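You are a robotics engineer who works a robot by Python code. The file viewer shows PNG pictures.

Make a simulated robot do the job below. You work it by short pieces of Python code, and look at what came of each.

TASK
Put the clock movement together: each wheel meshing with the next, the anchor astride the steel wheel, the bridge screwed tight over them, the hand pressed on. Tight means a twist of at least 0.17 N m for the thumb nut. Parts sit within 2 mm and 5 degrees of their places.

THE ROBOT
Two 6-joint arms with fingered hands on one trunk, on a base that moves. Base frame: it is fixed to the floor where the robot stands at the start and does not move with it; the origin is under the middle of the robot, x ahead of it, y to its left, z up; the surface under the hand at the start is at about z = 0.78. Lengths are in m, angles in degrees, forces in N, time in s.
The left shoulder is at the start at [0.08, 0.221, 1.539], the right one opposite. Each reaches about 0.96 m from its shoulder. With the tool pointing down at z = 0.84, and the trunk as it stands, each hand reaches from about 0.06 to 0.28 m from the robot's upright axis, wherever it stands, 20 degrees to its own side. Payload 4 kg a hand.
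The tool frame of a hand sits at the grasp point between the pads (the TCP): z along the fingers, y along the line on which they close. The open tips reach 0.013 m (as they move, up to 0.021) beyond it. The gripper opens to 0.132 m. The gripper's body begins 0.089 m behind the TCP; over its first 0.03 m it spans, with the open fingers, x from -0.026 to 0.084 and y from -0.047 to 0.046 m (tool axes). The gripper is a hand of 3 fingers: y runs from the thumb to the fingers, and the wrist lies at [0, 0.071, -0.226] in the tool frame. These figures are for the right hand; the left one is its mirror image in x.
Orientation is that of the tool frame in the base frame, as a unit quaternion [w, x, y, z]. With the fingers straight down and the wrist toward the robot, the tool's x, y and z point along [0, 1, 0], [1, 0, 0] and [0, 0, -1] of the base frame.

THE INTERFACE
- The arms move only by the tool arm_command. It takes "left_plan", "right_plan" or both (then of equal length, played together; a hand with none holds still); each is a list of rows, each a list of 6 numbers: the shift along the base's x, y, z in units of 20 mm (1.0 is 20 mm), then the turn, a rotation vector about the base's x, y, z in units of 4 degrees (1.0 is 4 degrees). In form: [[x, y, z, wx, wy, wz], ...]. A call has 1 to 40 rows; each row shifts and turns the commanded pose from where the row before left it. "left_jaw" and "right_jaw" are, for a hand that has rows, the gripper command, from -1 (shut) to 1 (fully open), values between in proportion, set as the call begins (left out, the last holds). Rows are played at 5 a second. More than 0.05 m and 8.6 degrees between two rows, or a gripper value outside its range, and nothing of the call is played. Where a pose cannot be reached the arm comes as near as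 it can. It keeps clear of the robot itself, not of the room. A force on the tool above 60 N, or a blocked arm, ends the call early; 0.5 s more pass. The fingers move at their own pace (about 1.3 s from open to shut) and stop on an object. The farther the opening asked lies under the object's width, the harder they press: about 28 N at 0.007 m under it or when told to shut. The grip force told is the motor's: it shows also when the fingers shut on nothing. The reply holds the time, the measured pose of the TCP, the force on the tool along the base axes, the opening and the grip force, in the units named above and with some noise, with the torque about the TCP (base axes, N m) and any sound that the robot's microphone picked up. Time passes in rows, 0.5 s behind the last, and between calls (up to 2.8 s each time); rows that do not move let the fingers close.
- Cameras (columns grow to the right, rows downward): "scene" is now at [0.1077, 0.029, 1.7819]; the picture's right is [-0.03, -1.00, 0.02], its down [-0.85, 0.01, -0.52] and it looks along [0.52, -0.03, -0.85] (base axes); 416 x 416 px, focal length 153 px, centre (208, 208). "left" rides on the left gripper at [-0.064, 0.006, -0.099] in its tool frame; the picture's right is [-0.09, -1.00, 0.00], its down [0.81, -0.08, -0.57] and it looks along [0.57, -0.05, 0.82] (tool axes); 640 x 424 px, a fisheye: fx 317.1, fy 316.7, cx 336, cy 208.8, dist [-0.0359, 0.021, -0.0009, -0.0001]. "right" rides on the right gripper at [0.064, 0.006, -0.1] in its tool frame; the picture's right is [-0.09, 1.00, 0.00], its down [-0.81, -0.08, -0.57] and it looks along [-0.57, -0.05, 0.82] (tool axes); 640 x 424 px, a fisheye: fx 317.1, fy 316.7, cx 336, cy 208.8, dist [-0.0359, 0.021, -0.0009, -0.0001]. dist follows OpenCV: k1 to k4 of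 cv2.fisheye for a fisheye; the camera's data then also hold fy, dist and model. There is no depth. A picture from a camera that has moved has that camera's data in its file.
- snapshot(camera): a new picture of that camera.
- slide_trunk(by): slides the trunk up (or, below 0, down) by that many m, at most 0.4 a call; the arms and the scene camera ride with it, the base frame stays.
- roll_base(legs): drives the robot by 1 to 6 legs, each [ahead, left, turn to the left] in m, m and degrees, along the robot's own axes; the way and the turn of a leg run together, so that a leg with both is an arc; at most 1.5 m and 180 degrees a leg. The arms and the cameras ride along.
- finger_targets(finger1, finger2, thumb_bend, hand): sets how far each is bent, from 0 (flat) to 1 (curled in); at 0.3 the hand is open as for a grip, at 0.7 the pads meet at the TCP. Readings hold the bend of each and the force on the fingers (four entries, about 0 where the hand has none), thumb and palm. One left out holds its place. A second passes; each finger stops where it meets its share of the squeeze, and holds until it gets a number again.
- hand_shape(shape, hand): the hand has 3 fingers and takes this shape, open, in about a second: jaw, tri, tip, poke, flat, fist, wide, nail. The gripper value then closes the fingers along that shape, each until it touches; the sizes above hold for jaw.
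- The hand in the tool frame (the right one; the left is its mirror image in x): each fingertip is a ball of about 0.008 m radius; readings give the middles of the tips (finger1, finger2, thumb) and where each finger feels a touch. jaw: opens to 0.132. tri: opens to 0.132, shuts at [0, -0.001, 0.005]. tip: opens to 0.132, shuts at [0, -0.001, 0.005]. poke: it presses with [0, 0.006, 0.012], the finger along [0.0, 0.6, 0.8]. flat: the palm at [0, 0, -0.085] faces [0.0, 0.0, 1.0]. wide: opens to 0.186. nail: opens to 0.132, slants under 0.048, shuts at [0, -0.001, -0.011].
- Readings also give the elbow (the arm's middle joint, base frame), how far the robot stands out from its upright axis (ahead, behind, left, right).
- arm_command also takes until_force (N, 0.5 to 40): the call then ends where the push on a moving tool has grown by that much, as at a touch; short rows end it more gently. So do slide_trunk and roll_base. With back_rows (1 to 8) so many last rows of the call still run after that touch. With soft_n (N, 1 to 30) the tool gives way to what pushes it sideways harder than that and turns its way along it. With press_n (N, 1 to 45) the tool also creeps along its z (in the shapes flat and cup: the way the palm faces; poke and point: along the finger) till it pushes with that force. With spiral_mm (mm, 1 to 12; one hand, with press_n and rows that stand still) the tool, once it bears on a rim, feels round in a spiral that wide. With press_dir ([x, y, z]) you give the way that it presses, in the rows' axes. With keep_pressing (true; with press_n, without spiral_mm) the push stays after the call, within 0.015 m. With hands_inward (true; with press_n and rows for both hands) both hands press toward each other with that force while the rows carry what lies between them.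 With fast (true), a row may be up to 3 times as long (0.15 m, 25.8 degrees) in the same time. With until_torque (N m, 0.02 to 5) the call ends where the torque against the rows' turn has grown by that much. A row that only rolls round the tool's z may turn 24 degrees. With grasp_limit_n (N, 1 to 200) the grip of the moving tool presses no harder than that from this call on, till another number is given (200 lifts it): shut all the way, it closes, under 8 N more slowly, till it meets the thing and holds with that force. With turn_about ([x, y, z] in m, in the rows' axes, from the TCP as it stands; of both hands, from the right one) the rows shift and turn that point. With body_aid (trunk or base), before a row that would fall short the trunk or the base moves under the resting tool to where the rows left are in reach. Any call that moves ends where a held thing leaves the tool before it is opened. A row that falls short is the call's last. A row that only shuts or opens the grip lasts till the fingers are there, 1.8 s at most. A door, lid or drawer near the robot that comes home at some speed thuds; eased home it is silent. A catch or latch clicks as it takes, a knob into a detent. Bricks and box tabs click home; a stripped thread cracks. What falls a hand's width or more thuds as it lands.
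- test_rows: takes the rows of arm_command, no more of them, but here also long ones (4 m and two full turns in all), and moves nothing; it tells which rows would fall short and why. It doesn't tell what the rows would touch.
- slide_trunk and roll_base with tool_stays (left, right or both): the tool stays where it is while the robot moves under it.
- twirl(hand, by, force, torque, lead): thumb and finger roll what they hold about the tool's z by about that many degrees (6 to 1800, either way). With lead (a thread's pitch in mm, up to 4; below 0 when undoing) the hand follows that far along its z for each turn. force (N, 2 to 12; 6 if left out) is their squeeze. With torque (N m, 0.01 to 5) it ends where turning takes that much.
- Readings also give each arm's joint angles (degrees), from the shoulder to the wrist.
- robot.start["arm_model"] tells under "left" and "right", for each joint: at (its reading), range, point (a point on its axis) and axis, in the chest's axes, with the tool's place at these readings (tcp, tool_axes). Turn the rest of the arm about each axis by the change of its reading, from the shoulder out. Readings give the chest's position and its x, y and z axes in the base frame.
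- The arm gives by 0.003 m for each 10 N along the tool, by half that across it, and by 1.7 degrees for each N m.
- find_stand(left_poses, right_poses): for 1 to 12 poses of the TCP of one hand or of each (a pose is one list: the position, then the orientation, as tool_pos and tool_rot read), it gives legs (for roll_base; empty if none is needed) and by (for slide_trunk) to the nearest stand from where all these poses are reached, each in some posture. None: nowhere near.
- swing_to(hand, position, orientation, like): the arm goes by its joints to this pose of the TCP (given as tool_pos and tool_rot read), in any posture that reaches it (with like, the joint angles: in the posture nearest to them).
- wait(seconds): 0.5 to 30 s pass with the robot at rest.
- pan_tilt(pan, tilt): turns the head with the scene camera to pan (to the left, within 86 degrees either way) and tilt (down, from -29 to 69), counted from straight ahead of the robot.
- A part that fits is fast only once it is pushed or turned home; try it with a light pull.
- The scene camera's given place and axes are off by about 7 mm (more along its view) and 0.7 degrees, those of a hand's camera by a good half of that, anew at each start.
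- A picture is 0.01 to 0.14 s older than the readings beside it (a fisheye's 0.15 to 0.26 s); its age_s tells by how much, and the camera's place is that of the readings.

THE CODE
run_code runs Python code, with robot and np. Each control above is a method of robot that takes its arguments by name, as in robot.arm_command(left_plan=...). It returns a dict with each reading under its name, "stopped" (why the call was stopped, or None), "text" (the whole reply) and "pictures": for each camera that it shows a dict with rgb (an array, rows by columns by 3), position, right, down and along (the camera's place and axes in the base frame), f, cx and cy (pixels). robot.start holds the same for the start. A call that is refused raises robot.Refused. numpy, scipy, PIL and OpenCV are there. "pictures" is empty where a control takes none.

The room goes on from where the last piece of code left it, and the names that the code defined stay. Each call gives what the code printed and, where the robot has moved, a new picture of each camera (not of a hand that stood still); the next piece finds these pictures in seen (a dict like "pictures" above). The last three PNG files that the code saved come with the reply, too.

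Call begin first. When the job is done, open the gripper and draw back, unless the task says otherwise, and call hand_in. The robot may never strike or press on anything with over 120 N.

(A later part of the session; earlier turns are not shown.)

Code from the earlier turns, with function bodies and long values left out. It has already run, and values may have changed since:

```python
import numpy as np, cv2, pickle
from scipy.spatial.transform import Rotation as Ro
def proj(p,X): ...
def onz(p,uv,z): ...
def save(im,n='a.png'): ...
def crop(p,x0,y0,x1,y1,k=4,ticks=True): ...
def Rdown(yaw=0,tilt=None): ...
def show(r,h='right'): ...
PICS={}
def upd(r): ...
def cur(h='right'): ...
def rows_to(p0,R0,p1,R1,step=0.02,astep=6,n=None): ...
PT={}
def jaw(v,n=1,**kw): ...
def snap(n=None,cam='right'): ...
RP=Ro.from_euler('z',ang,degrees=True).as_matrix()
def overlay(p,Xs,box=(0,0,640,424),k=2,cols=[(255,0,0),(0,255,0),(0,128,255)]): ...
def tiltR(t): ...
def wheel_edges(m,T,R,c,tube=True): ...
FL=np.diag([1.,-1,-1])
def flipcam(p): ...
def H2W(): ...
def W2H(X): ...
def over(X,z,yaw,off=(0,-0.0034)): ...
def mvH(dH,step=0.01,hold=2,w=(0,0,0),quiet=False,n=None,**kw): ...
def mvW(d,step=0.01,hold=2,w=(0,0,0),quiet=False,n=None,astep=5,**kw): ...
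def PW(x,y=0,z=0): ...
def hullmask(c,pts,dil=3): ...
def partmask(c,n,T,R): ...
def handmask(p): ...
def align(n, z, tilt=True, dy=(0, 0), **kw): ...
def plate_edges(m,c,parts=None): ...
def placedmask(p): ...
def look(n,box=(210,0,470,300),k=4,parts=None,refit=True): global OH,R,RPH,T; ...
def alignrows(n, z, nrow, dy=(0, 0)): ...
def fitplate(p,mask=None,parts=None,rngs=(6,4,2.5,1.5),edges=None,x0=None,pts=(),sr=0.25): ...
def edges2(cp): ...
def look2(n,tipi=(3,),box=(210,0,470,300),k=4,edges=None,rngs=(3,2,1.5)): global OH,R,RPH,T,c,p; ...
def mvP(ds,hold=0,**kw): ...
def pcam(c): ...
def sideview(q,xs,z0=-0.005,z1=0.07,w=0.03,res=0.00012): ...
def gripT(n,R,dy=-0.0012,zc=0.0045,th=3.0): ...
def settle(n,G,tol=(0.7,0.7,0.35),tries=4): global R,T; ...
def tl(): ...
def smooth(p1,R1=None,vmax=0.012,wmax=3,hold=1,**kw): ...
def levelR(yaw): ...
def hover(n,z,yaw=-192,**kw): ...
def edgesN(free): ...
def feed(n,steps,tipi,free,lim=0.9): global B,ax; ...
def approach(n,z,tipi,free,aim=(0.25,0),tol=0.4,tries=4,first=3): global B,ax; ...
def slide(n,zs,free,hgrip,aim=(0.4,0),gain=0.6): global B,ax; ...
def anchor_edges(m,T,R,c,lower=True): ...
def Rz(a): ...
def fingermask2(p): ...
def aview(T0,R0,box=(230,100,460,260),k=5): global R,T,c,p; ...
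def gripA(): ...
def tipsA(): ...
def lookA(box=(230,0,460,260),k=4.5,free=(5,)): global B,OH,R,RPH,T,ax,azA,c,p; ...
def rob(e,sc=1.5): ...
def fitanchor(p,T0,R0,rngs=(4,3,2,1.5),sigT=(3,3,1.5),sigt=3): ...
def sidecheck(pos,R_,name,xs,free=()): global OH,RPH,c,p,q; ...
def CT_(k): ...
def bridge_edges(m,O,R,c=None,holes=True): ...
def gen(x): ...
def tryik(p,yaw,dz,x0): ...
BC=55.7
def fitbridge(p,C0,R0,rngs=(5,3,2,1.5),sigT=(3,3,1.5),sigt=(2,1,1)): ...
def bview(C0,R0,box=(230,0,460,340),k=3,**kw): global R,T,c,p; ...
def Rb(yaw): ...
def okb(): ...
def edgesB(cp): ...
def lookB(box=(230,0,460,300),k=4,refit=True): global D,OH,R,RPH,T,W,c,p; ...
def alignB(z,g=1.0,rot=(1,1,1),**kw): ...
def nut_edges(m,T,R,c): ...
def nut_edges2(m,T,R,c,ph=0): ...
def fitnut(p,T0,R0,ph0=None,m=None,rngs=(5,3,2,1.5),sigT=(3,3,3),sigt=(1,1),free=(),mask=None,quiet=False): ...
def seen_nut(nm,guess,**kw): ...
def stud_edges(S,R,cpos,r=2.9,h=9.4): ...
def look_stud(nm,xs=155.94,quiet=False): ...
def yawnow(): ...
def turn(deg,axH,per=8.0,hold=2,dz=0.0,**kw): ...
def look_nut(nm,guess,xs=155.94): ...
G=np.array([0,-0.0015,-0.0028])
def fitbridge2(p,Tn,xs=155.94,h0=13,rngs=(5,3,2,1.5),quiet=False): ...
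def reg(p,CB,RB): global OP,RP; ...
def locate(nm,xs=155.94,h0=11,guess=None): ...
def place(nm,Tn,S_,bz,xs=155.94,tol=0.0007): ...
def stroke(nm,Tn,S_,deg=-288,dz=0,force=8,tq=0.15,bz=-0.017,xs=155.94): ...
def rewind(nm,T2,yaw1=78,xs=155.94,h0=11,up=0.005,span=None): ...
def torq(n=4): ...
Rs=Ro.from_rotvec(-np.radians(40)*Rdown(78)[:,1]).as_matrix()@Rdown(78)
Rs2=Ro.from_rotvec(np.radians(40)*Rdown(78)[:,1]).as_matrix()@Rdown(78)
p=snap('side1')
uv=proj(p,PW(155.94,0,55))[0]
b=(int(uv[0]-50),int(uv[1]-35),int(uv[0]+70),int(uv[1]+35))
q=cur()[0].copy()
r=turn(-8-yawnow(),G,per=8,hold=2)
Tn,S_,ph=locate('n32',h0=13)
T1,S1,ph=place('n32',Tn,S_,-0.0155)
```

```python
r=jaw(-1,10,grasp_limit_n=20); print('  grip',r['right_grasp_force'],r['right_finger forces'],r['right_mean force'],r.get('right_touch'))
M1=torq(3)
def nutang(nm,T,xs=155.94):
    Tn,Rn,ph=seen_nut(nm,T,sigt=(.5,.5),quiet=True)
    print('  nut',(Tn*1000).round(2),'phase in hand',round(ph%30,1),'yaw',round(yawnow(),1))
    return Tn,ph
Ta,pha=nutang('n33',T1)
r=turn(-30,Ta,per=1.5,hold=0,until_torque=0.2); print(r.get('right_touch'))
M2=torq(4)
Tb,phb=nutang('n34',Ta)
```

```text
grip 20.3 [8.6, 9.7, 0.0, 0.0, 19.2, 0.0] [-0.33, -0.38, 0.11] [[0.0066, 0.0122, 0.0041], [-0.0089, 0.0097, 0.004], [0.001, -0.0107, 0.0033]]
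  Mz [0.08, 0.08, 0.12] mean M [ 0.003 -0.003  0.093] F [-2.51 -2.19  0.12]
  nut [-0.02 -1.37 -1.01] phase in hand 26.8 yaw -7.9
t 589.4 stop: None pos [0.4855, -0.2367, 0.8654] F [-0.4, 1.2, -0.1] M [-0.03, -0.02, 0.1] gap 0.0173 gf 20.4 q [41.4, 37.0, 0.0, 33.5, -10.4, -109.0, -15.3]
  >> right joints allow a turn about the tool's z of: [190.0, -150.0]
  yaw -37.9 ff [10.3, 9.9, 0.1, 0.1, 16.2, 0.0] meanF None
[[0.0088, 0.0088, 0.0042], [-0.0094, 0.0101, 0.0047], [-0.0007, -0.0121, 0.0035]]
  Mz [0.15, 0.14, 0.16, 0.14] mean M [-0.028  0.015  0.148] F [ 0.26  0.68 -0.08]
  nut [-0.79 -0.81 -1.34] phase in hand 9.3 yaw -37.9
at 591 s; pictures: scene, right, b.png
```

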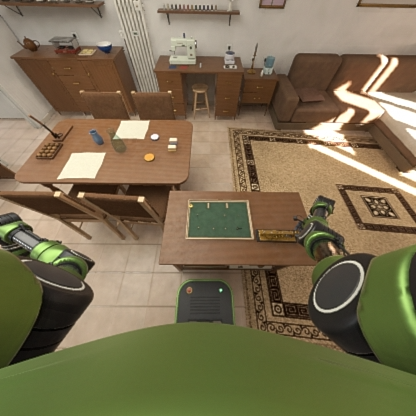

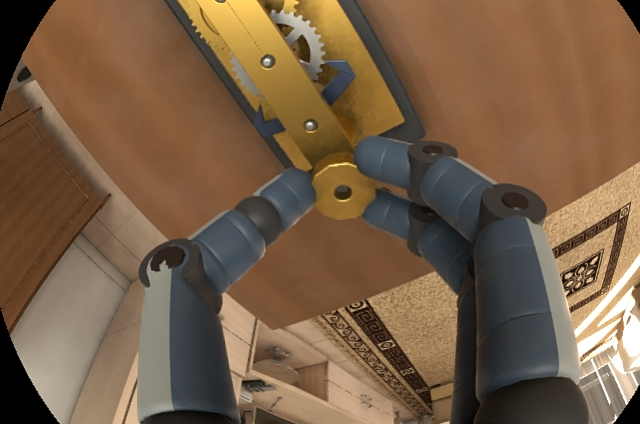

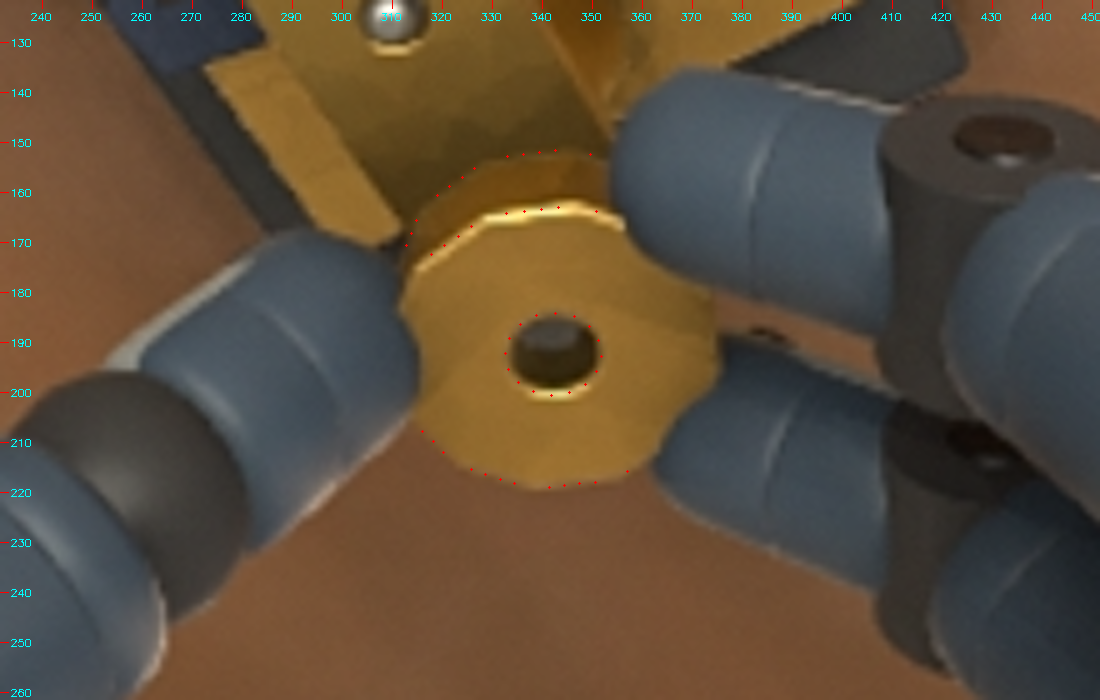

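```python
def tighten(nm,T,target=0.23,step=10,maxn=4):
    for i in range(maxn):
        r=turn(-step,T,per=2.0,hold=0); 
        M=torq(4); T,ph=nutang(nm+'_%d'%i,T); print('  ',r.get('right_touch'))
        if M[2]>=target or r['stopped']: break
    return T,M
Tb,M=tighten('n35',Tb,maxn=3)
```

```text
t 593.0 stop: None pos [0.4856, -0.2354, 0.8635] F [2.2, 1.2, 0.7] M [-0.01, 0.02, 0.09] gap 0.0169 gf 20.6 q [42.5, 37.5, 0.0, 32.7, -4.5, -109.5, -6.5]
  >> right joints allow a turn about the tool's z of: [180.0, -160.0]
  yaw -47.7 ff [9.4, 9.6, 0.1, 0.1, 16.4, 0.0] meanF None
  Mz [0.09, 0.09, 0.08, 0.07] mean M [-0.005  0.005  0.082] F [ 2.34  1.81 -0.12]
  nut [-1.86 -0.64 -1.38] phase in hand 10.2 yaw -47.8
   [[0.0079, 0.0083, 0.0044], [-0.0073, 0.0107, 0.0045], [-0.0006, -0.0101, 0.004]]
t 596.4 stop: None pos [0.4856, -0.2354, 0.8637] F [1.7, 2.6, 0.1] M [0.02, 0.02, 0.18] gap 0.0167 gf 20.0 q [43.7, 37.8, 0.0, 32.0, 1.4, -109.5, 2.1]
  >> right joints allow a turn about the tool's z of: [170.0, -170.0]
  yaw -57.6 ff [12.1, 9.0, 0.0, 0.1, 16.8, 0.0] meanF None
  Mz [0.18, 0.16, 0.16, 0.16] mean M [0.002 0.03  0.165] F [1.17 3.21 0.  ]
  nut [-1.32 -0.99 -0.77] phase in hand 8.9 yaw -57.6
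   [[0.0075, 0.0076, 0.0028], [-0.0077, 0.011, 0.0048], [0.0001, -0.0113, 0.004]]
t 599.8 stop: None pos [0.4858, -0.2353, 0.8637] F [3.0, 1.5, -0.6] M [0.03, 0.0, 0.21] gap 0.0167 gf 19.7 q [44.9, 37.6, 0.0, 32.4, 7.2, -109.3, 10.6]
  >> right joints allow a turn about the tool's z of: [160.0, -180.0]
  yaw -67.2 ff [12.8, 10.0, 0.1, 0.0, 17.2, 0.1] meanF None
  Mz [0.21, 0.19, 0.24, 0.22] mean M [0.02  0.023 0.215] F [3.57 2.76 0.16]
  nut [-0.3  -1.62  0.7 ] phase in hand 29.5 yaw -67.3
   [[0.0083, 0.0078, 0.0025], [-0.0081, 0.0111, 0.0047], [0.0006, -0.0104, 0.0026]]
at 602 s; pictures: scene, right, b.png
```

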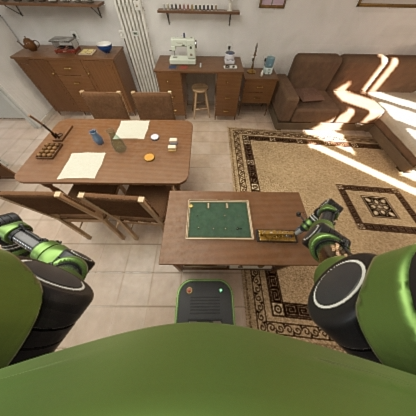

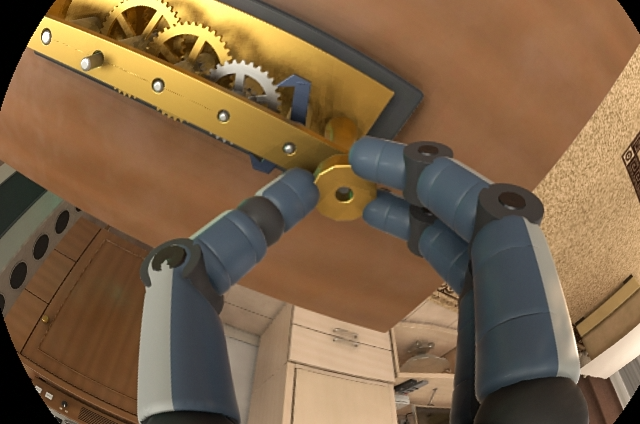

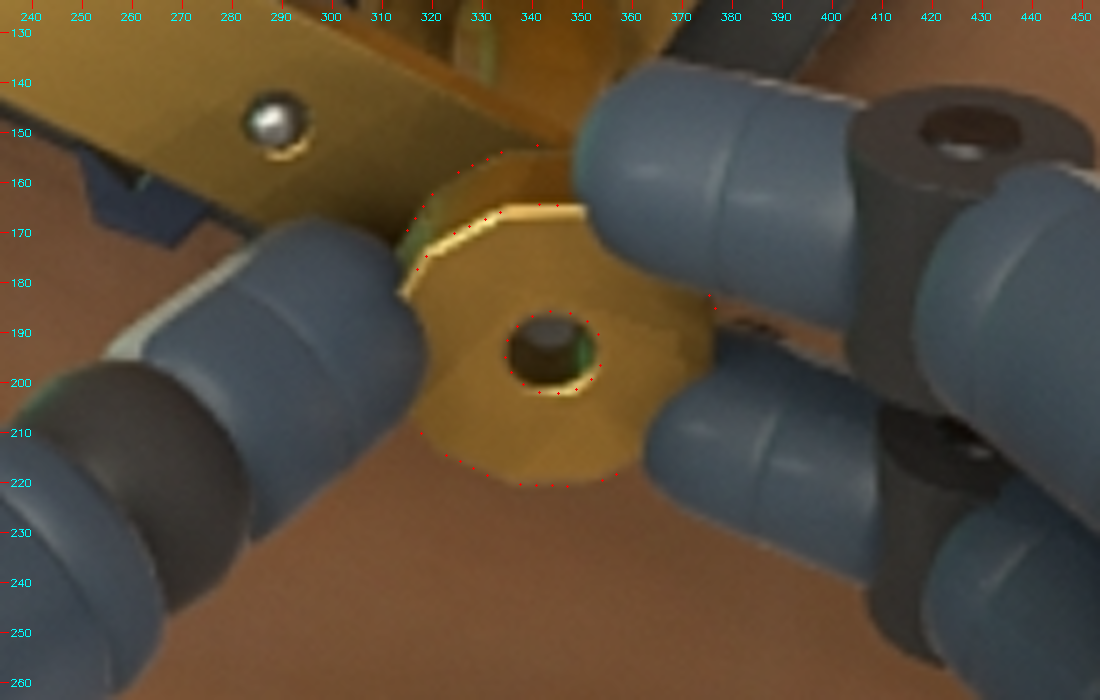

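```python
r=jaw(-0.5,4)
Tx,phx=nutang('n36',Tb)
r=mvW([0,0,0.005],n=2,hold=1)
r=turn(-5-yawnow(),Tb,per=8,hold=2)
Tn,S_,ph=locate('n37',h0=13)
T1,S1,ph=place('n37',Tn,S_,-0.0155)
M0=torq(4)
r=jaw(-1,10,grasp_limit_n=30); print('  grip',r['right_grasp_force'],r['right_finger forces'],r['right_mean force'],r.get('right_touch'))
M1=torq(3); Ta,pha=nutang('n38',T1)
Tb,M=tighten('n39',Ta,target=0.245,step=7,maxn=4)
```

```text
nut [-1.57 -1.28 -0.91] phase in hand 3.8 yaw -67.0
t 605.2 stop: None pos [0.4852, -0.2357, 0.8694] F [-0.7, 0.9, 0.4] M [-0.04, 0.01, 0.0] gap 0.0338 gf 0.1 q [45.0, 36.9, 0.0, 34.5, 7.6, -110.7, 11.5]
  >> right joints allow a turn about the tool's z of: [160.0, -180.0]
t 607.5 stop: None pos [0.4839, -0.2375, 0.8705] F [-0.3, -0.5, 0.2] M [0.04, 0.01, -0.01] gap 0.0338 gf 0.0 q [38.0, 30.3, 0.0, 46.3, -28.0, -105.3, -45.3]
  >> right joints allow a turn about the tool's z of: [220.0, -120.0]
  yaw -4.9 ff [0.1, 0.0, 0.0, 0.1, 0.0, 0.0] meanF [-0.16, -0.41, 0.15]
nut top [ 0.55 -1.02 -7.05] normal [0.76 0.  ] ph 4.7 {} n 84 med 0.2 sd [0.13 0.04 0.24 0.36 0.32 1.14]
nut top rel. bridge hole [-0.31 -0.54 14.23] bridge z -21.28 n 64 med 0.42 rot [ 0.06  0.05 -1.09]
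  world nut [ 0.485  -0.237   0.8635] bridge z 0.8492 dev from guess [-0.3  1.4  1.6]
nut top [ 0.47 -1.26 -1.51] normal [ 0.6  -0.03] ph 3.7 {} n 84 med 0.21 sd [0.13 0.04 0.23 0.35 0.31 1.11]
nut top rel. bridge hole [-0.28 -0.57 14.18] bridge z -15.68 n 61 med 0.36 rot [ 0.08  0.14 -1.03]
  world nut [ 0.4856 -0.2371  0.8638] bridge z 0.8496 dev from guess [ 0.5  0.2 -0.2]
  Mz [-0.02, -0.02, -0.03, -0.01] mean M [ 0.    -0.002 -0.02 ] F [ 0.01 -0.01 -0.07]
  grip 28.0 [13.3, 14.1, 0.0, 0.1, 25.6, 0.0] [-0.53, 0.26, 0.03] [[0.0093, 0.0103, 0.0035], [-0.007, 0.0116, 0.0052], [-0.0008, -0.0101, 0.0022]]
  Mz [-0.12, -0.12, -0.11] mean M [ 0.003 -0.053 -0.117] F [-1.46  0.58 -0.03]
  nut [-0.13 -1.6  -0.88] phase in hand 5.2 yaw -5.3
t 615.9 stop: None pos [0.4844, -0.2362, 0.863] F [-1.7, 0.3, -0.3] M [-0.01, -0.05, 0.07] gap 0.0174 gf 27.9 q [38.6, 32.1, 0.0, 42.2, -24.7, -105.6, -38.7]
  >> right joints allow a turn about the tool's z of: [210.0, -130.0]
  yaw -11.6 ff [15.7, 11.7, 0.1, 0.1, 23.8, 0.0] meanF None
  Mz [0.07, 0.03, 0.07, 0.08] mean M [ 0.002 -0.038  0.062] F [-0.76 -0.04 -0.04]
  nut [-0.63 -1.65 -1.28] phase in hand 5.1 yaw -11.6
   [[0.0075, 0.0102, 0.0037], [-0.0067, 0.0113, 0.0054], [-0.0007, -0.0096, 0.0027]]
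t 619.1 stop: None pos [0.4841, -0.2357, 0.8627] F [-0.8, 0.4, -0.1] M [0.0, -0.04, 0.18] gap 0.0171 gf 27.8 q [39.3, 33.4, 0.0, 39.8, -21.1, -107.0, -32.3]
  >> right joints allow a turn about the tool's z of: [210.0, -130.0]
  yaw -18.6 ff [17.3, 13.1, 0.0, 0.1, 24.8, 0.0] meanF None
  Mz [0.17, 0.18, 0.2, 0.18] mean M [-0.02  -0.032  0.182] F [-0.38  0.57  0.16]
  nut [-0.93 -1.64 -0.65] phase in hand 3.4 yaw -18.6
   [[0.0077, 0.0088, 0.0043], [-0.0076, 0.0112, 0.0057], [0.0, -0.0099, 0.0037]]
t 622.3 stop: None pos [0.4843, -0.2353, 0.8626] F [-0.3, 2.2, -0.2] M [-0.05, -0.06, 0.31] gap 0.0178 gf 27.2 q [40.0, 34.8, 0.0, 37.4, -17.5, -107.9, -26.2]
  >> right joints allow a turn about the tool's z of: [200.0, -140.0]
  yaw -25.5 ff [19.2, 14.3, 0.0, 0.0, 26.7, 0.0] meanF None
  Mz [0.32, 0.3, 0.27, 0.31] mean M [-0.02  -0.032  0.3  ] F [ 0.13  2.9  -0.02]
  nut [-1.14 -1.68 -0.51] phase in hand 1.7 yaw -25.5
   [[0.0076, 0.0089, 0.0043], [-0.0077, 0.0106, 0.006], [-0.0009, -0.0095, 0.0022]]
at 624 s; pictures: scene, right, b.png
```

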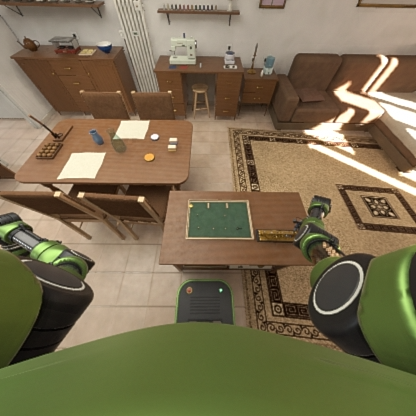

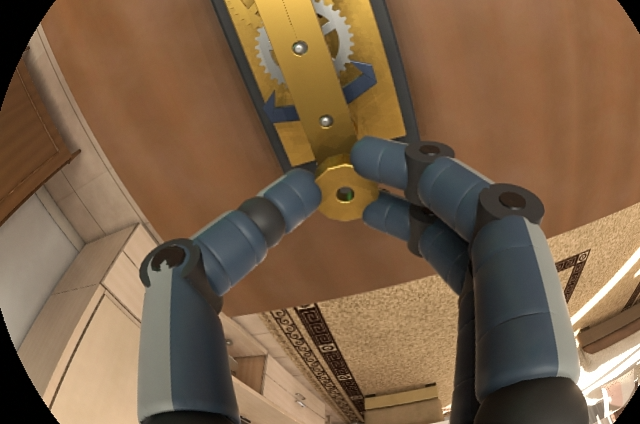

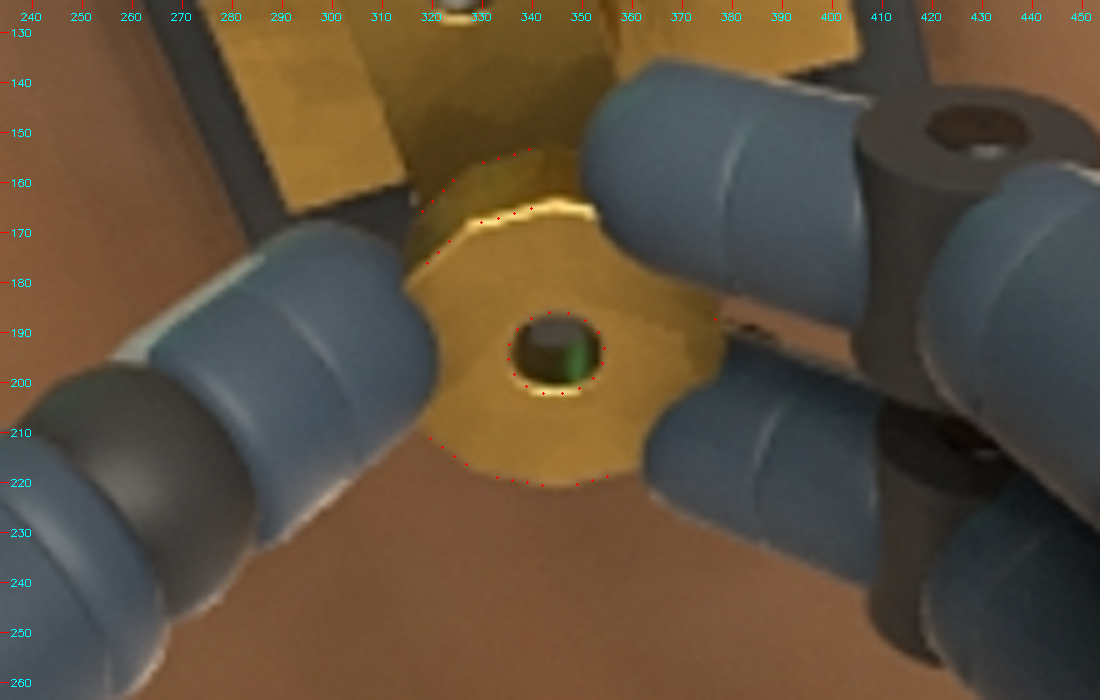

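```python
r=jaw(-0.5,5,grasp_limit_n=8); show(r); print([l for l in r['text'].split('\n') if not l.startswith(('left','right_'))])
Tx,phx=nutang('n40',Tb)
r=mvW([0,0,0.008],n=2,hold=0); assert not r['stopped']
r=turn(78-yawnow(),G,per=8,hold=0); assert not r['stopped']
r=mvW([0,0,0.035],step=0.012,hold=2)
p=snap('n41'); RH=p['tR']@FL
CB,RB,pts,c=fitbridge(p,RH.T@(PW(BC,0,51.1)-p['tp']),RH.T@RP,rngs=(8,5,3,2,1.5),sigT=(8,8,1.5),sigt=(1,1,3))
reg(p,CB,RB)
save(overlay(c,[pts],(280,30,640,210),4),'a.png')
print(PT)
```

```text
t 626.4 stop: None pos [0.4845, -0.2358, 0.8641] F [-0.5, -1.0, 0.5] M [0.0, 0.0, 0.02] gap 0.0318 gf 0.1 q [40.1, 34.9, 0.0, 37.2, -17.3, -108.1, -25.8]
  >> right joints allow a turn about the tool's z of: [200.0, -140.0]
['time: 626.4', "right joints allow a turn about the tool's z of: [200.0, -140.0]", 'trunk travel left (down, up): [-0.77, 0.07]', 'robot x, y, heading: [0.1671, 0.4061, -11.9]', 'stands out: [0.578, 0.29, 0.783, 0.64]', 'chest position: [0.1684, 0.4068, 1.5163]', 'chest axes: [[0.9792, -0.203, -0.0022], [0.203, 0.9792, -0.0004], [0.0022, -0.0001, 1.0]]', 'head pan, tilt: [0.0, 60.0]']
  nut [ 0.19 -1.46 -0.51] phase in hand 0.6 yaw -25.8
t 627.2 stop: None pos [0.4831, -0.2373, 0.8712] F [0.1, 0.5, 0.1] M [-0.01, -0.03, 0.02] gap 0.0318 gf 0.0 q [40.0, 33.9, 0.0, 40.4, -17.5, -110.2, -26.4]
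  >> right joints allow a turn about the tool's z of: [200.0, -140.0]
t 630.9 stop: None pos [0.4848, -0.2379, 0.8718] F [0.1, 0.4, 0.4] M [0.04, 0.01, 0.02] gap 0.0318 gf 0.0 q [37.3, 12.2, 0.0, 74.0, -34.6, -64.1, -117.6]
  >> right joints allow a turn about the tool's z of: [300.0, -40.0]
  yaw 77.9 ff [0.0, 0.0, 0.0, 0.0, 0.0, 0.0] meanF None
t 632.0 stop: None pos [0.4852, -0.2388, 0.9049] F [0.0, -0.3, 0.3] M [-0.04, 0.02, -0.02] gap 0.0318 gf 0.1 q [37.3, 11.4, 0.0, 80.8, -33.2, -69.1, -121.3]
  >> right joints allow a turn about the tool's z of: [90.0, -40.0]
bridge top centre [  -3.37 -101.35  -57.09] normal [ 0.06 -0.02] az 88.69 n 176 med 0.15 sd [0.12 0.13 0.28 0.15 0.57 0.07]
OP [ 0.5226 -0.0861  0.797 ] az -103.37
{'barrel': array([0.6498, 0.2059, 0.831 ]), 'anchor': array([0.7388, 0.245 , 0.831 ]), 'wA': array([0.6638, 0.3484, 0.8305]), 'wB': array([0.7588, 0.338 , 0.8307]), 'nut1': array([0.8401, 0.3705, 0.797 ]), 'sL': array([ 0.5322, -0.0433,  0.859 ]), 'a1': array([ 0.523 , -0.0864,  0.8501]), 'a2': array([ 0.5151, -0.1225,  0.8586]), 'a3': array([ 0.5079, -0.1556,  0.8497]), 'a4': array([ 0.5013, -0.1859,  0.8495]), 'a5': array([ 0.495 , -0.2144,  0.8493]), 'sR': array([ 0.49  , -0.2383,  0.8571]), 'steel': array([0.6988, 0.0593, 0.8303]), 'hand': array([0.6087, 0.0937, 0.7959]), 'nut2': array([0.5724, 0.102 , 0.7955])}
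at 632 s; pictures: scene, right, b.png, a.png
```

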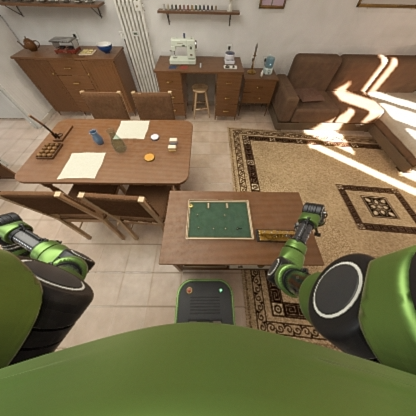

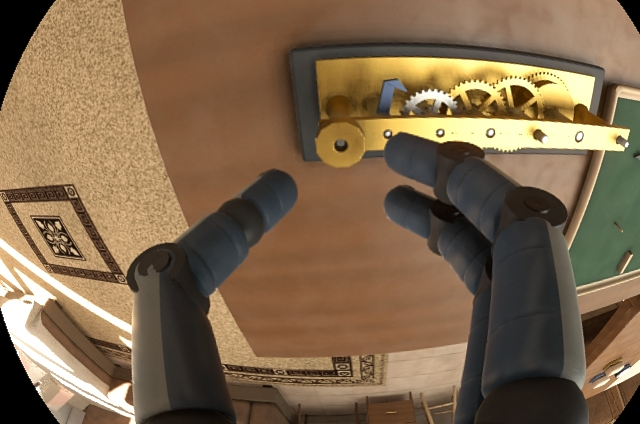

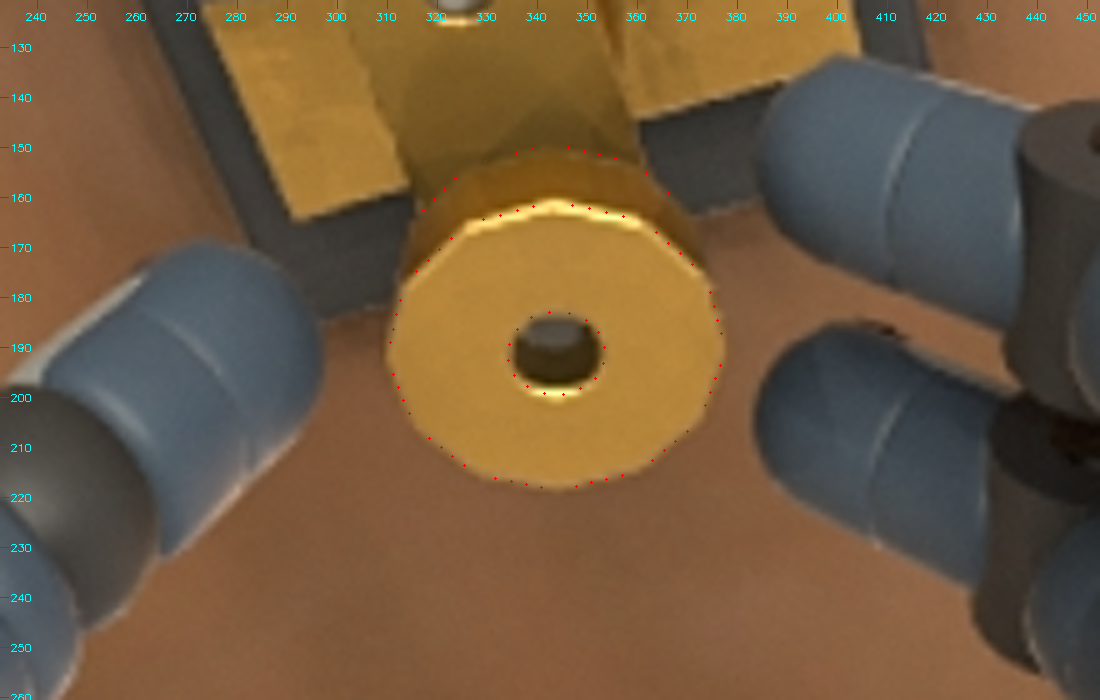

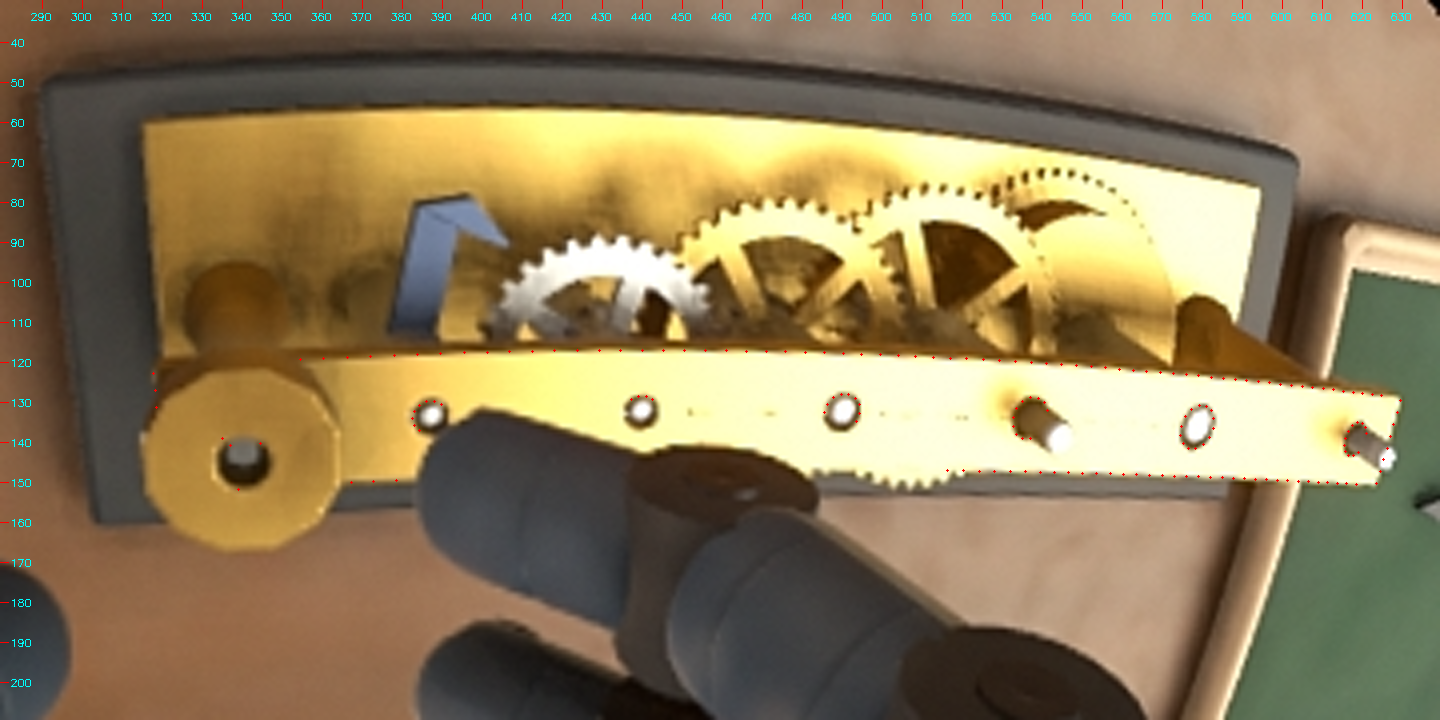

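```python
tp,tR=cur()
def tst(wps):
    p0,R0=cur(); rows=[]
    for p1,R1 in wps:
        rows+=rows_to(p0,R0,np.array(p1,float),R1,0.06,12); p0,R0=np.array(p1,float),R1
    t=robot.test_rows(right_plan=rows)['text']; print(len(rows),t.split('\n')[0][:300])
A=[0.64,0.12,0.92]
for ya in (110,130,150): tst([(A,Rdown(ya))])
for dz in (0.12,0.16,0.2):
    tst([(A,Rdown(130)),([A[0],A[1],A[2]+dz],Rdown(130)),([0.84,0.37,0.87+dz],Rdown(168)),([0.84,0.37,0.797+dz],Rdown(168))])
```

```text
7 every row is in reach
7 every row is in reach
7 every row is in reach
17 every row is in reach
18 every row is in reach
19 every row is in reach
at 632 s; pictures: scene
```

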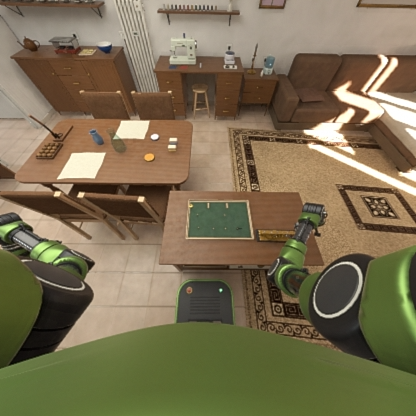

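```python
r=smooth(A,Rdown(130),vmax=0.03,wmax=6,hold=0)
r=upd(robot.slide_trunk(by=-0.15,tool_stays='both')); show(r); print(r['left_tool_pos'],r['trunk travel left (down, up)'])
r=jaw(-0.35,1)
r=smooth(over(PT['nut1'],0.87,168,off=G[:2]),Rdown(168),vmax=0.025,wmax=6,hold=0)
r=smooth(over(PT['nut1'],0.835,168,off=G[:2]),Rdown(168),vmax=0.01,hold=2)
Tn,Rn,ph=seen_nut('m1',W2H(PT['nut1']),sigt=(.5,.5),rngs=(9,5,3,2,1.5)); print(cur()[0]+H2W()[1]@Tn)
```

```text
t 636.9 stop: None pos [0.641, 0.1189, 0.9216] F [0.0, 0.6, 0.5] M [0.02, -0.01, 0.0] gap 0.0318 gf 0.1 q [-11.5, 1.7, 0.0, 95.4, -31.1, -71.3, -126.9]
  >> right joints allow a turn about the tool's z of: [70.0, -30.0]
t 637.9 stop: None pos [0.639, 0.1209, 0.921] F [-0.1, 0.2, -0.1] M [0.02, 0.01, -0.02] gap 0.0318 gf 0.1 q [-11.6, 1.8, 0.0, 99.4, -30.5, -74.9, -129.0]
  >> left hand out of reach, approached as far as the arm can: row 1
[0.5797, 1.0696, 0.9871] [-0.742, 0.098]
t 642.7 stop: None pos [0.8406, 0.364, 0.8695] F [0.7, -0.1, 0.7] M [0.0, 0.03, 0.0] gap 0.0418 gf 0.2 q [-31.5, 51.3, 0.0, 12.3, -37.6, -34.1, -121.5]
  >> right hand out of reach, approached as far as the arm can: row 17 (row 17: the arm is stretched; short by 0.004 m and 0.0 degrees)
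  >> right joints allow a turn about the tool's z of: [0.0, 0.0]
right hand would fall short: row 2, 3, 4, 5 (row 2: the arm is stretched; short by 0.01 m and 0.0 degrees; the last pose is in reach with the trunk moved by -0.15 m; with body_aid the robot looks for a place from which the rows are in reach)
right fingertips at the last pose, as now bent (base frame): [[0.809, 0.365, 0.832], [0.814, 0.389, 0.831], [0.87, 0.364, 0.833]]
Traceback (most recent call last):
  File "code141", line 5, in <module>
    r=smooth(over(PT['nut1'],0.835,168,off=G[:2]),Rdown(168),vmax=0.01,hold=2)
  File "code61", line 9, in smooth
    if 'every row is in reach' not in tt['text']: print(tt['text']); raise RuntimeError('short')
                                                                     ^^^^^^^^^^^^^^^^^^^^^^^^^^^
RuntimeError: short
at 643 s; pictures: scene, right
```

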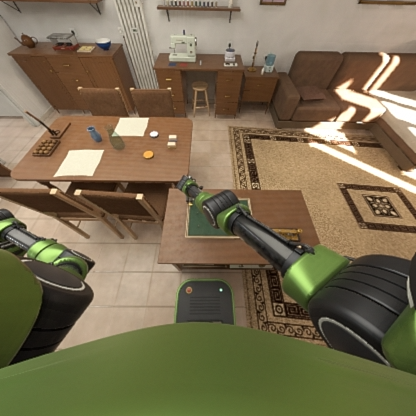

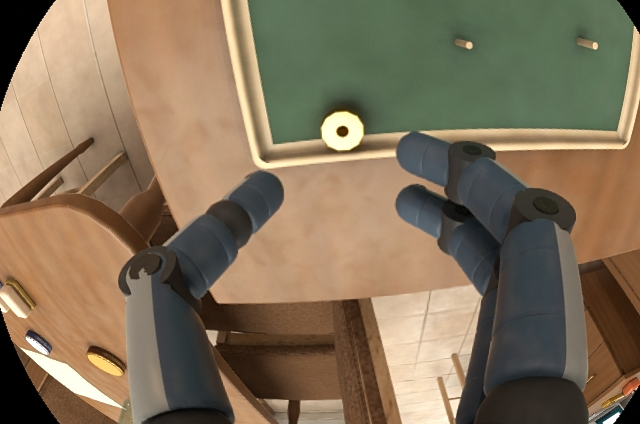

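```python
pl=snap('l1',cam='left'); lp=cur('left')[0]
X=np.array([[lp[0]+a,lp[1]+b,z] for z in(0.84,) for a in(-0.09,0,0.09) for b in(-0.05,0,0.05)])
save(overlay(pl,[X],(0,0,640,424),1.5),'a.png')
```

```text
at 643 s; pictures: a.png
```

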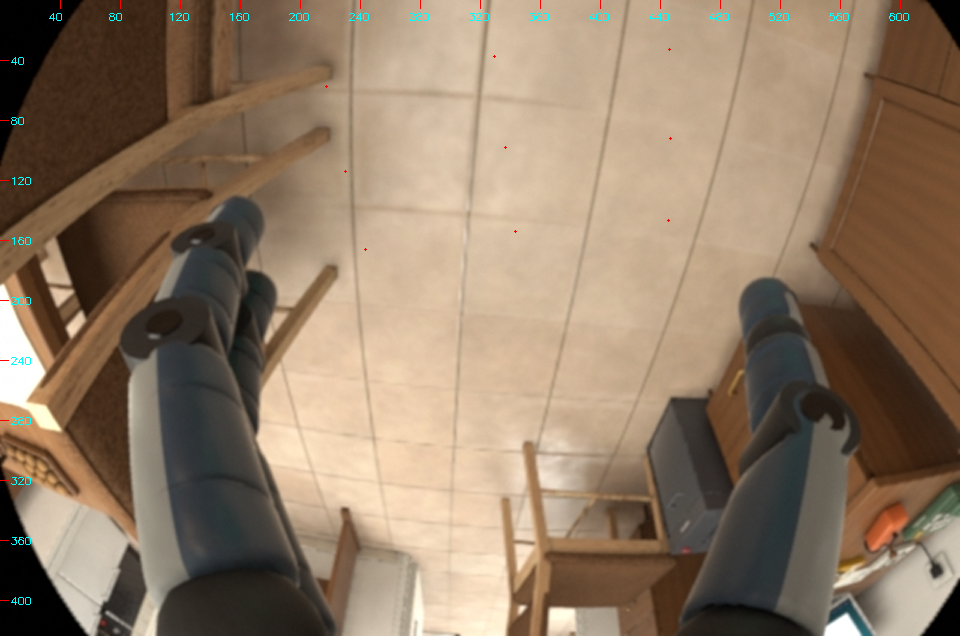

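```python
r=upd(robot.slide_trunk(by=-0.13,tool_stays='right')); show(r); print(r['left_tool_pos'],r['left_wrist_force'],r['trunk travel left (down, up)'])
r=smooth(over(PT['nut1'],0.83,168,off=G[:2]),Rdown(168),vmax=0.01,hold=2)
Tn,Rn,ph=seen_nut('m1',W2H(PT['nut1']),sigt=(.5,.5),rngs=(9,5,3,2,1.5)); print(cur()[0]+H2W()[1]@Tn)
```

```text
t 643.5 stop: None pos [0.8401, 0.3637, 0.8697] F [-0.5, 0.7, 0.6] M [-0.03, -0.02, 0.0] gap 0.0418 gf 0.1 q [-31.5, 56.6, 0.0, 1.7, -43.3, -29.8, -114.8]
  >> right hand out of reach, approached as far as the arm can: row 1
[0.5808, 1.0696, 0.9819] [-0.1, 0.3, 0.3] [-0.737, 0.103]
right hand would fall short: row 2, 3, 4, 5 (row 2: the arm is stretched; short by 0.006 m and 0.0 degrees; the last pose is in reach with the trunk moved by -0.15 m; with body_aid the robot looks for a place from which the rows are in reach)
right fingertips at the last pose, as now bent (base frame): [[0.81, 0.366, 0.827], [0.815, 0.389, 0.826], [0.871, 0.365, 0.828]]
Traceback (most recent call last):
  File "code143", line 2, in <module>
    r=smooth(over(PT['nut1'],0.83,168,off=G[:2]),Rdown(168),vmax=0.01,hold=2)
  File "code61", line 9, in smooth
    if 'every row is in reach' not in tt['text']: print(tt['text']); raise RuntimeError('short')
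                                                                     ^^^^^^^^^^^^^^^^^^^^^^^^^^^
RuntimeError: short
at 643 s; pictures: scene, left
```

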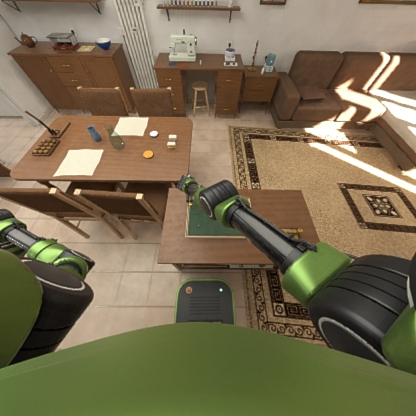

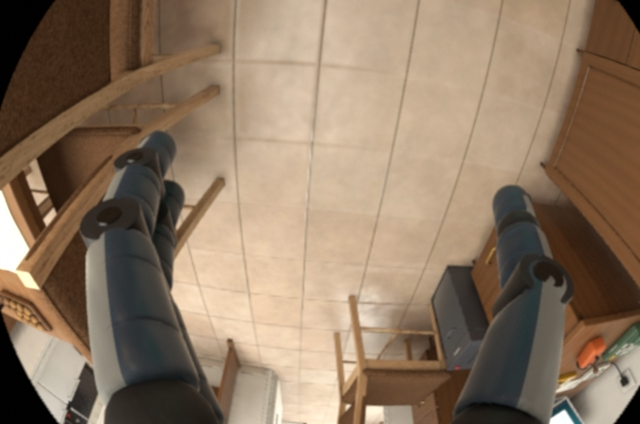

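```python
r=mvW([-0.01,-0.003,0.06],step=0.006,hold=1)
r=upd(robot.slide_trunk(by=-0.125,tool_stays='right')); show(r); print(r['left_tool_pos'],r['left_wrist_force'],r['trunk travel left (down, up)'])
r=smooth(over(PT['nut1'],0.83,168,off=G[:2]),Rdown(168),vmax=0.015,hold=2)
Tn,Rn,ph=seen_nut('m1',W2H(PT['nut1']),sigt=(.5,.5),rngs=(9,5,3,2,1.5)); print(cur()[0]+H2W()[1]@Tn)
```

```text
t 644.1 stop: None pos [0.8414, 0.3669, 0.8732] F [1.0, -0.3, 0.2] M [0.02, -0.01, -0.02] gap 0.0418 gf 0.1 q [-31.5, 57.0, 0.0, 1.1, -43.4, -29.8, -114.6]
  >> right hand out of reach, approached as far as the arm can: row 1 (row 1: joint 3 at its end (1 is at the shoulder); short by 0.004 m and 0.0 degrees)
  >> right joints allow a turn about the tool's z of: [0.0, 0.0]
t 645.0 stop: None pos [0.8425, 0.3665, 0.8718] F [0.4, 0.3, 0.0] M [-0.01, 0.01, -0.02] gap 0.0418 gf 0.1 q [-31.5, 57.0, 0.0, 1.6, -42.7, -30.3, -115.4]
  >> right hand out of reach, approached as far as the arm can: row 1
[0.579, 1.0689, 0.9792] [-0.6, 0.2, 0.2] [-0.734, 0.106]
right hand would fall short: row 2, 3, 4 (row 2: the arm is stretched; short by 0.014 m and 0.0 degrees; the last pose is in reach with the trunk moved by -0.15 m; with body_aid the robot looks for a place from which the rows are in reach)
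right fingertips at the last pose, as now bent (base frame): [[0.809, 0.364, 0.826], [0.814, 0.387, 0.825], [0.87, 0.363, 0.827]]
Traceback (most recent call last):
  File "code144", line 3, in <module>
    r=smooth(over(PT['nut1'],0.83,168,off=G[:2]),Rdown(168),vmax=0.015,hold=2)
  File "code61", line 9, in smooth
    if 'every row is in reach' not in tt['text']: print(tt['text']); raise RuntimeError('short')
                                                                     ^^^^^^^^^^^^^^^^^^^^^^^^^^^
RuntimeError: short
at 645 s; pictures: scene
```

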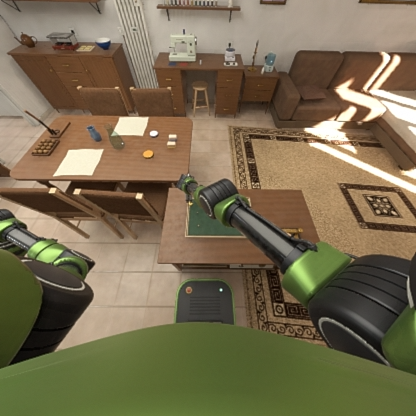

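```python
qx=Ro.from_matrix(Rdown(168)).as_quat(); qw=[float(qx[3]),*map(float,qx[:3])]
r=upd(robot.swing_to(hand='right',position=[0.825,0.36,0.92],orientation=qw,like=[-31.5,30,0,50,-30,-52,-135])); show(r)
```

```text
t 647.1 stop: None pos [0.8247, 0.3606, 0.9201] F [-0.5, 0.8, -0.4] M [0.0, 0.0, 0.02] gap 0.0418 gf 0.0 q [-31.6, 35.5, 0.0, 52.3, -24.6, -54.8, -139.7]
at 647 s; pictures: scene, right
```

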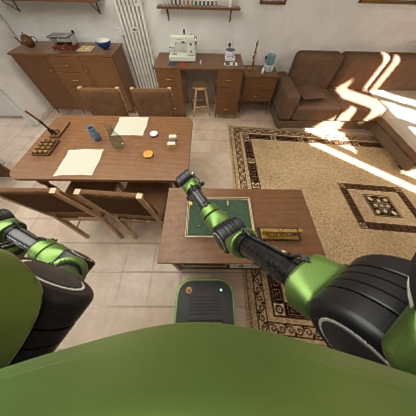

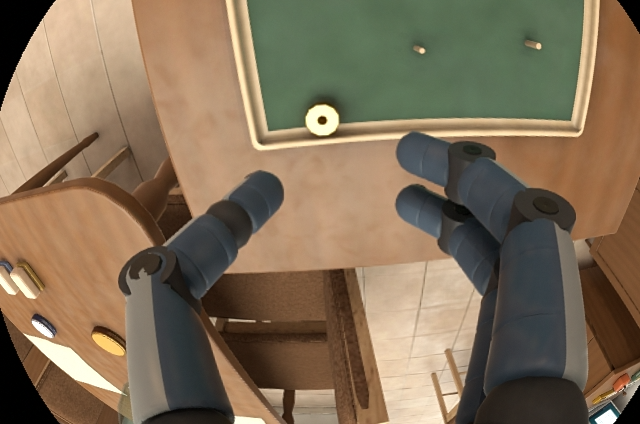

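```python
r=upd(robot.slide_trunk(by=-0.045)); show(r)
r=upd(robot.slide_trunk(by=-0.075,tool_stays='right')); show(r); print(r['left_tool_pos'],r['left_wrist_force'],r['trunk travel left (down, up)'])
r=smooth(over(PT['nut1'],0.83,168,off=G[:2]),Rdown(168),vmax=0.012,hold=2)
Tn,Rn,ph=seen_nut('m1',W2H(PT['nut1']),sigt=(.5,.5),rngs=(9,5,3,2,1.5)); print(cur()[0]+H2W()[1]@Tn)
```

```text
t 648.4 stop: None pos [0.8246, 0.361, 0.8754] F [0.6, 0.0, -0.3] M [0.01, 0.0, -0.05] gap 0.0418 gf 0.0 q [-31.6, 35.5, 0.0, 51.9, -24.7, -54.6, -139.6]
t 650.1 stop: None pos [0.825, 0.3611, 0.8756] F [0.8, -0.1, -0.1] M [0.01, 0.0, -0.02] gap 0.0418 gf 0.0 q [-31.6, 34.9, 0.0, 65.8, -21.8, -66.7, -145.5]
[0.5799, 1.0678, 0.8599] [-0.3, 0.9, -0.1] [-0.614, 0.226]
t 651.7 stop: None pos [0.8427, 0.3691, 0.8282] F [-0.3, -0.3, -0.8] M [0.0, 0.0, -0.02] gap 0.0418 gf 0.0 q [-31.8, 39.1, 0.0, 50.6, -24.2, -56.8, -140.5]
  >> right joints allow a turn about the tool's z of: [40.0, -20.0]
nut top [ -1.02  -1.84 -32.87] normal [0.36 0.11] ph 1.0 {} n 79 med 0.13 sd [0.16 0.04 0.36 0.42 0.37 1.37]
[0.841  0.3705 0.7953]
at 652 s; pictures: scene, right, left, b.png
```

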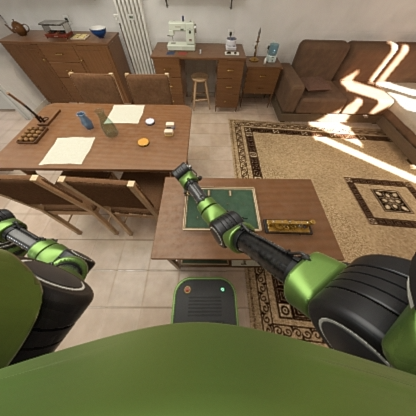

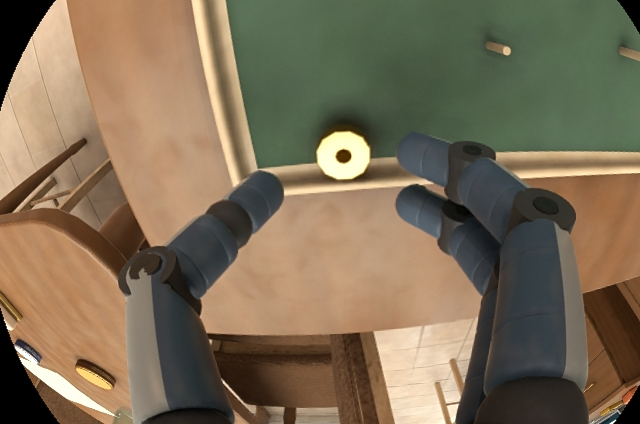

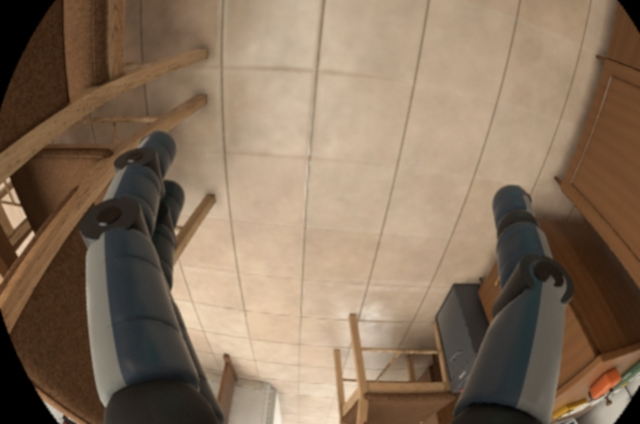

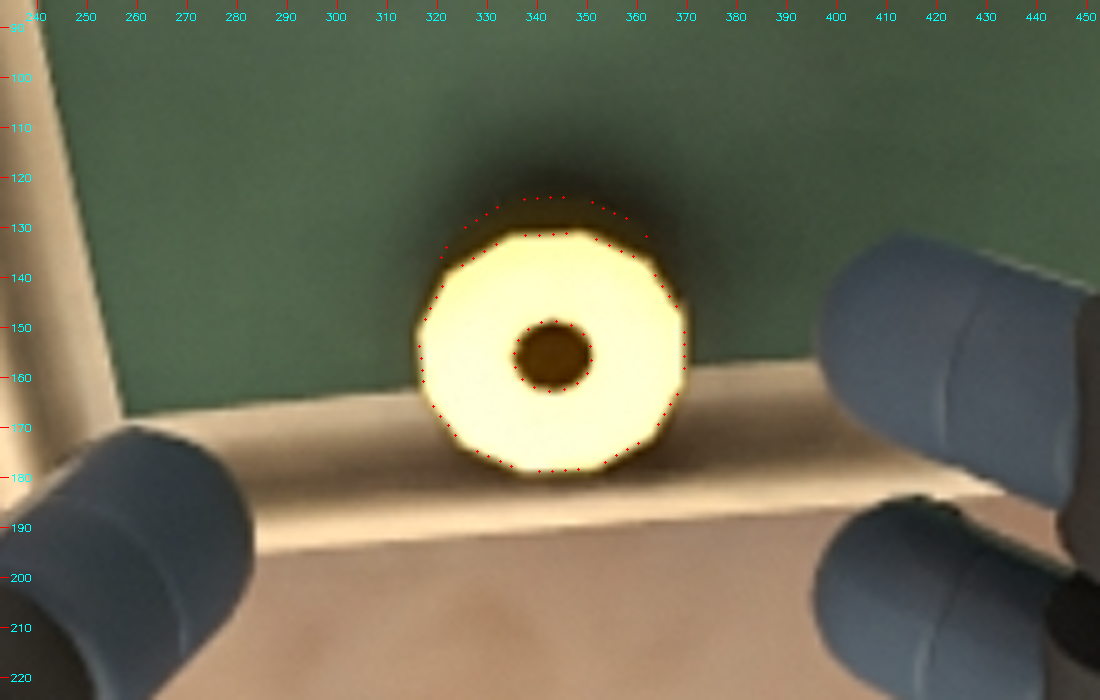

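```python
p=PICS['m1']; c=flipcam(p)
for z in (-0.043,-0.046):
    print(z,(onz(c,[(375,158.5),(310,163)],z)-Tn).round(4))
for z in (-0.033,-0.036,-0.039):
    print(z,(onz(c,[(375,180),(375,187),(310,184),(310,191)],z)-Tn).round(4))
r=mvH([Tn[0],Tn[1]+0.0018,Tn[2]+0.014],step=0.005)
Tn2,Rn,ph=seen_nut('m2',np.array([0,-0.0018,-0.014]),sigt=(.5,.5)); print(cur()[0]+H2W()[1]@Tn2)
save(np.hstack([crop(PICS[k],290,110,420,250,5) for k in('m1','m2')]),'a.png')
```

```text
-0.043 [[-0.0076 -0.0154 -0.0101]
 [-0.0072  0.0168 -0.0101]]
-0.046 [[-0.0091 -0.0157 -0.0131]
 [-0.0087  0.0172 -0.0131]]
-0.033 [[-0.0141 -0.0141 -0.0001]
 [-0.018  -0.014  -0.0001]
 [-0.0134  0.017  -0.0001]
 [-0.0174  0.0175 -0.0001]]
-0.036 [[-0.0159 -0.0144 -0.0031]
 [-0.0199 -0.0143 -0.0031]
 [-0.0152  0.0174 -0.0031]
 [-0.0192  0.018  -0.0031]]
-0.039 [[-0.0176 -0.0147 -0.0061]
 [-0.0218 -0.0146 -0.0061]
 [-0.0169  0.0179 -0.0061]
 [-0.021   0.0184 -0.0061]]
t 653.0 stop: None pos [0.8426, 0.3693, 0.8098] F [-0.2, -0.6, 0.1] M [0.02, -0.01, 0.02] gap 0.0418 gf 0.2 q [-31.9, 39.8, 0.0, 46.2, -25.3, -53.5, -138.5]
  >> right joints allow a turn about the tool's z of: [30.0, -20.0]
nut top [ -0.19  -2.22 -14.38] normal [0.03 0.23] ph 0.9 {} n 83 med 0.16 sd [0.14 0.04 0.28 0.38 0.34 1.25]
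[0.8404 0.37   0.7954]
at 653 s; pictures: scene, right, b.png, a.png
```

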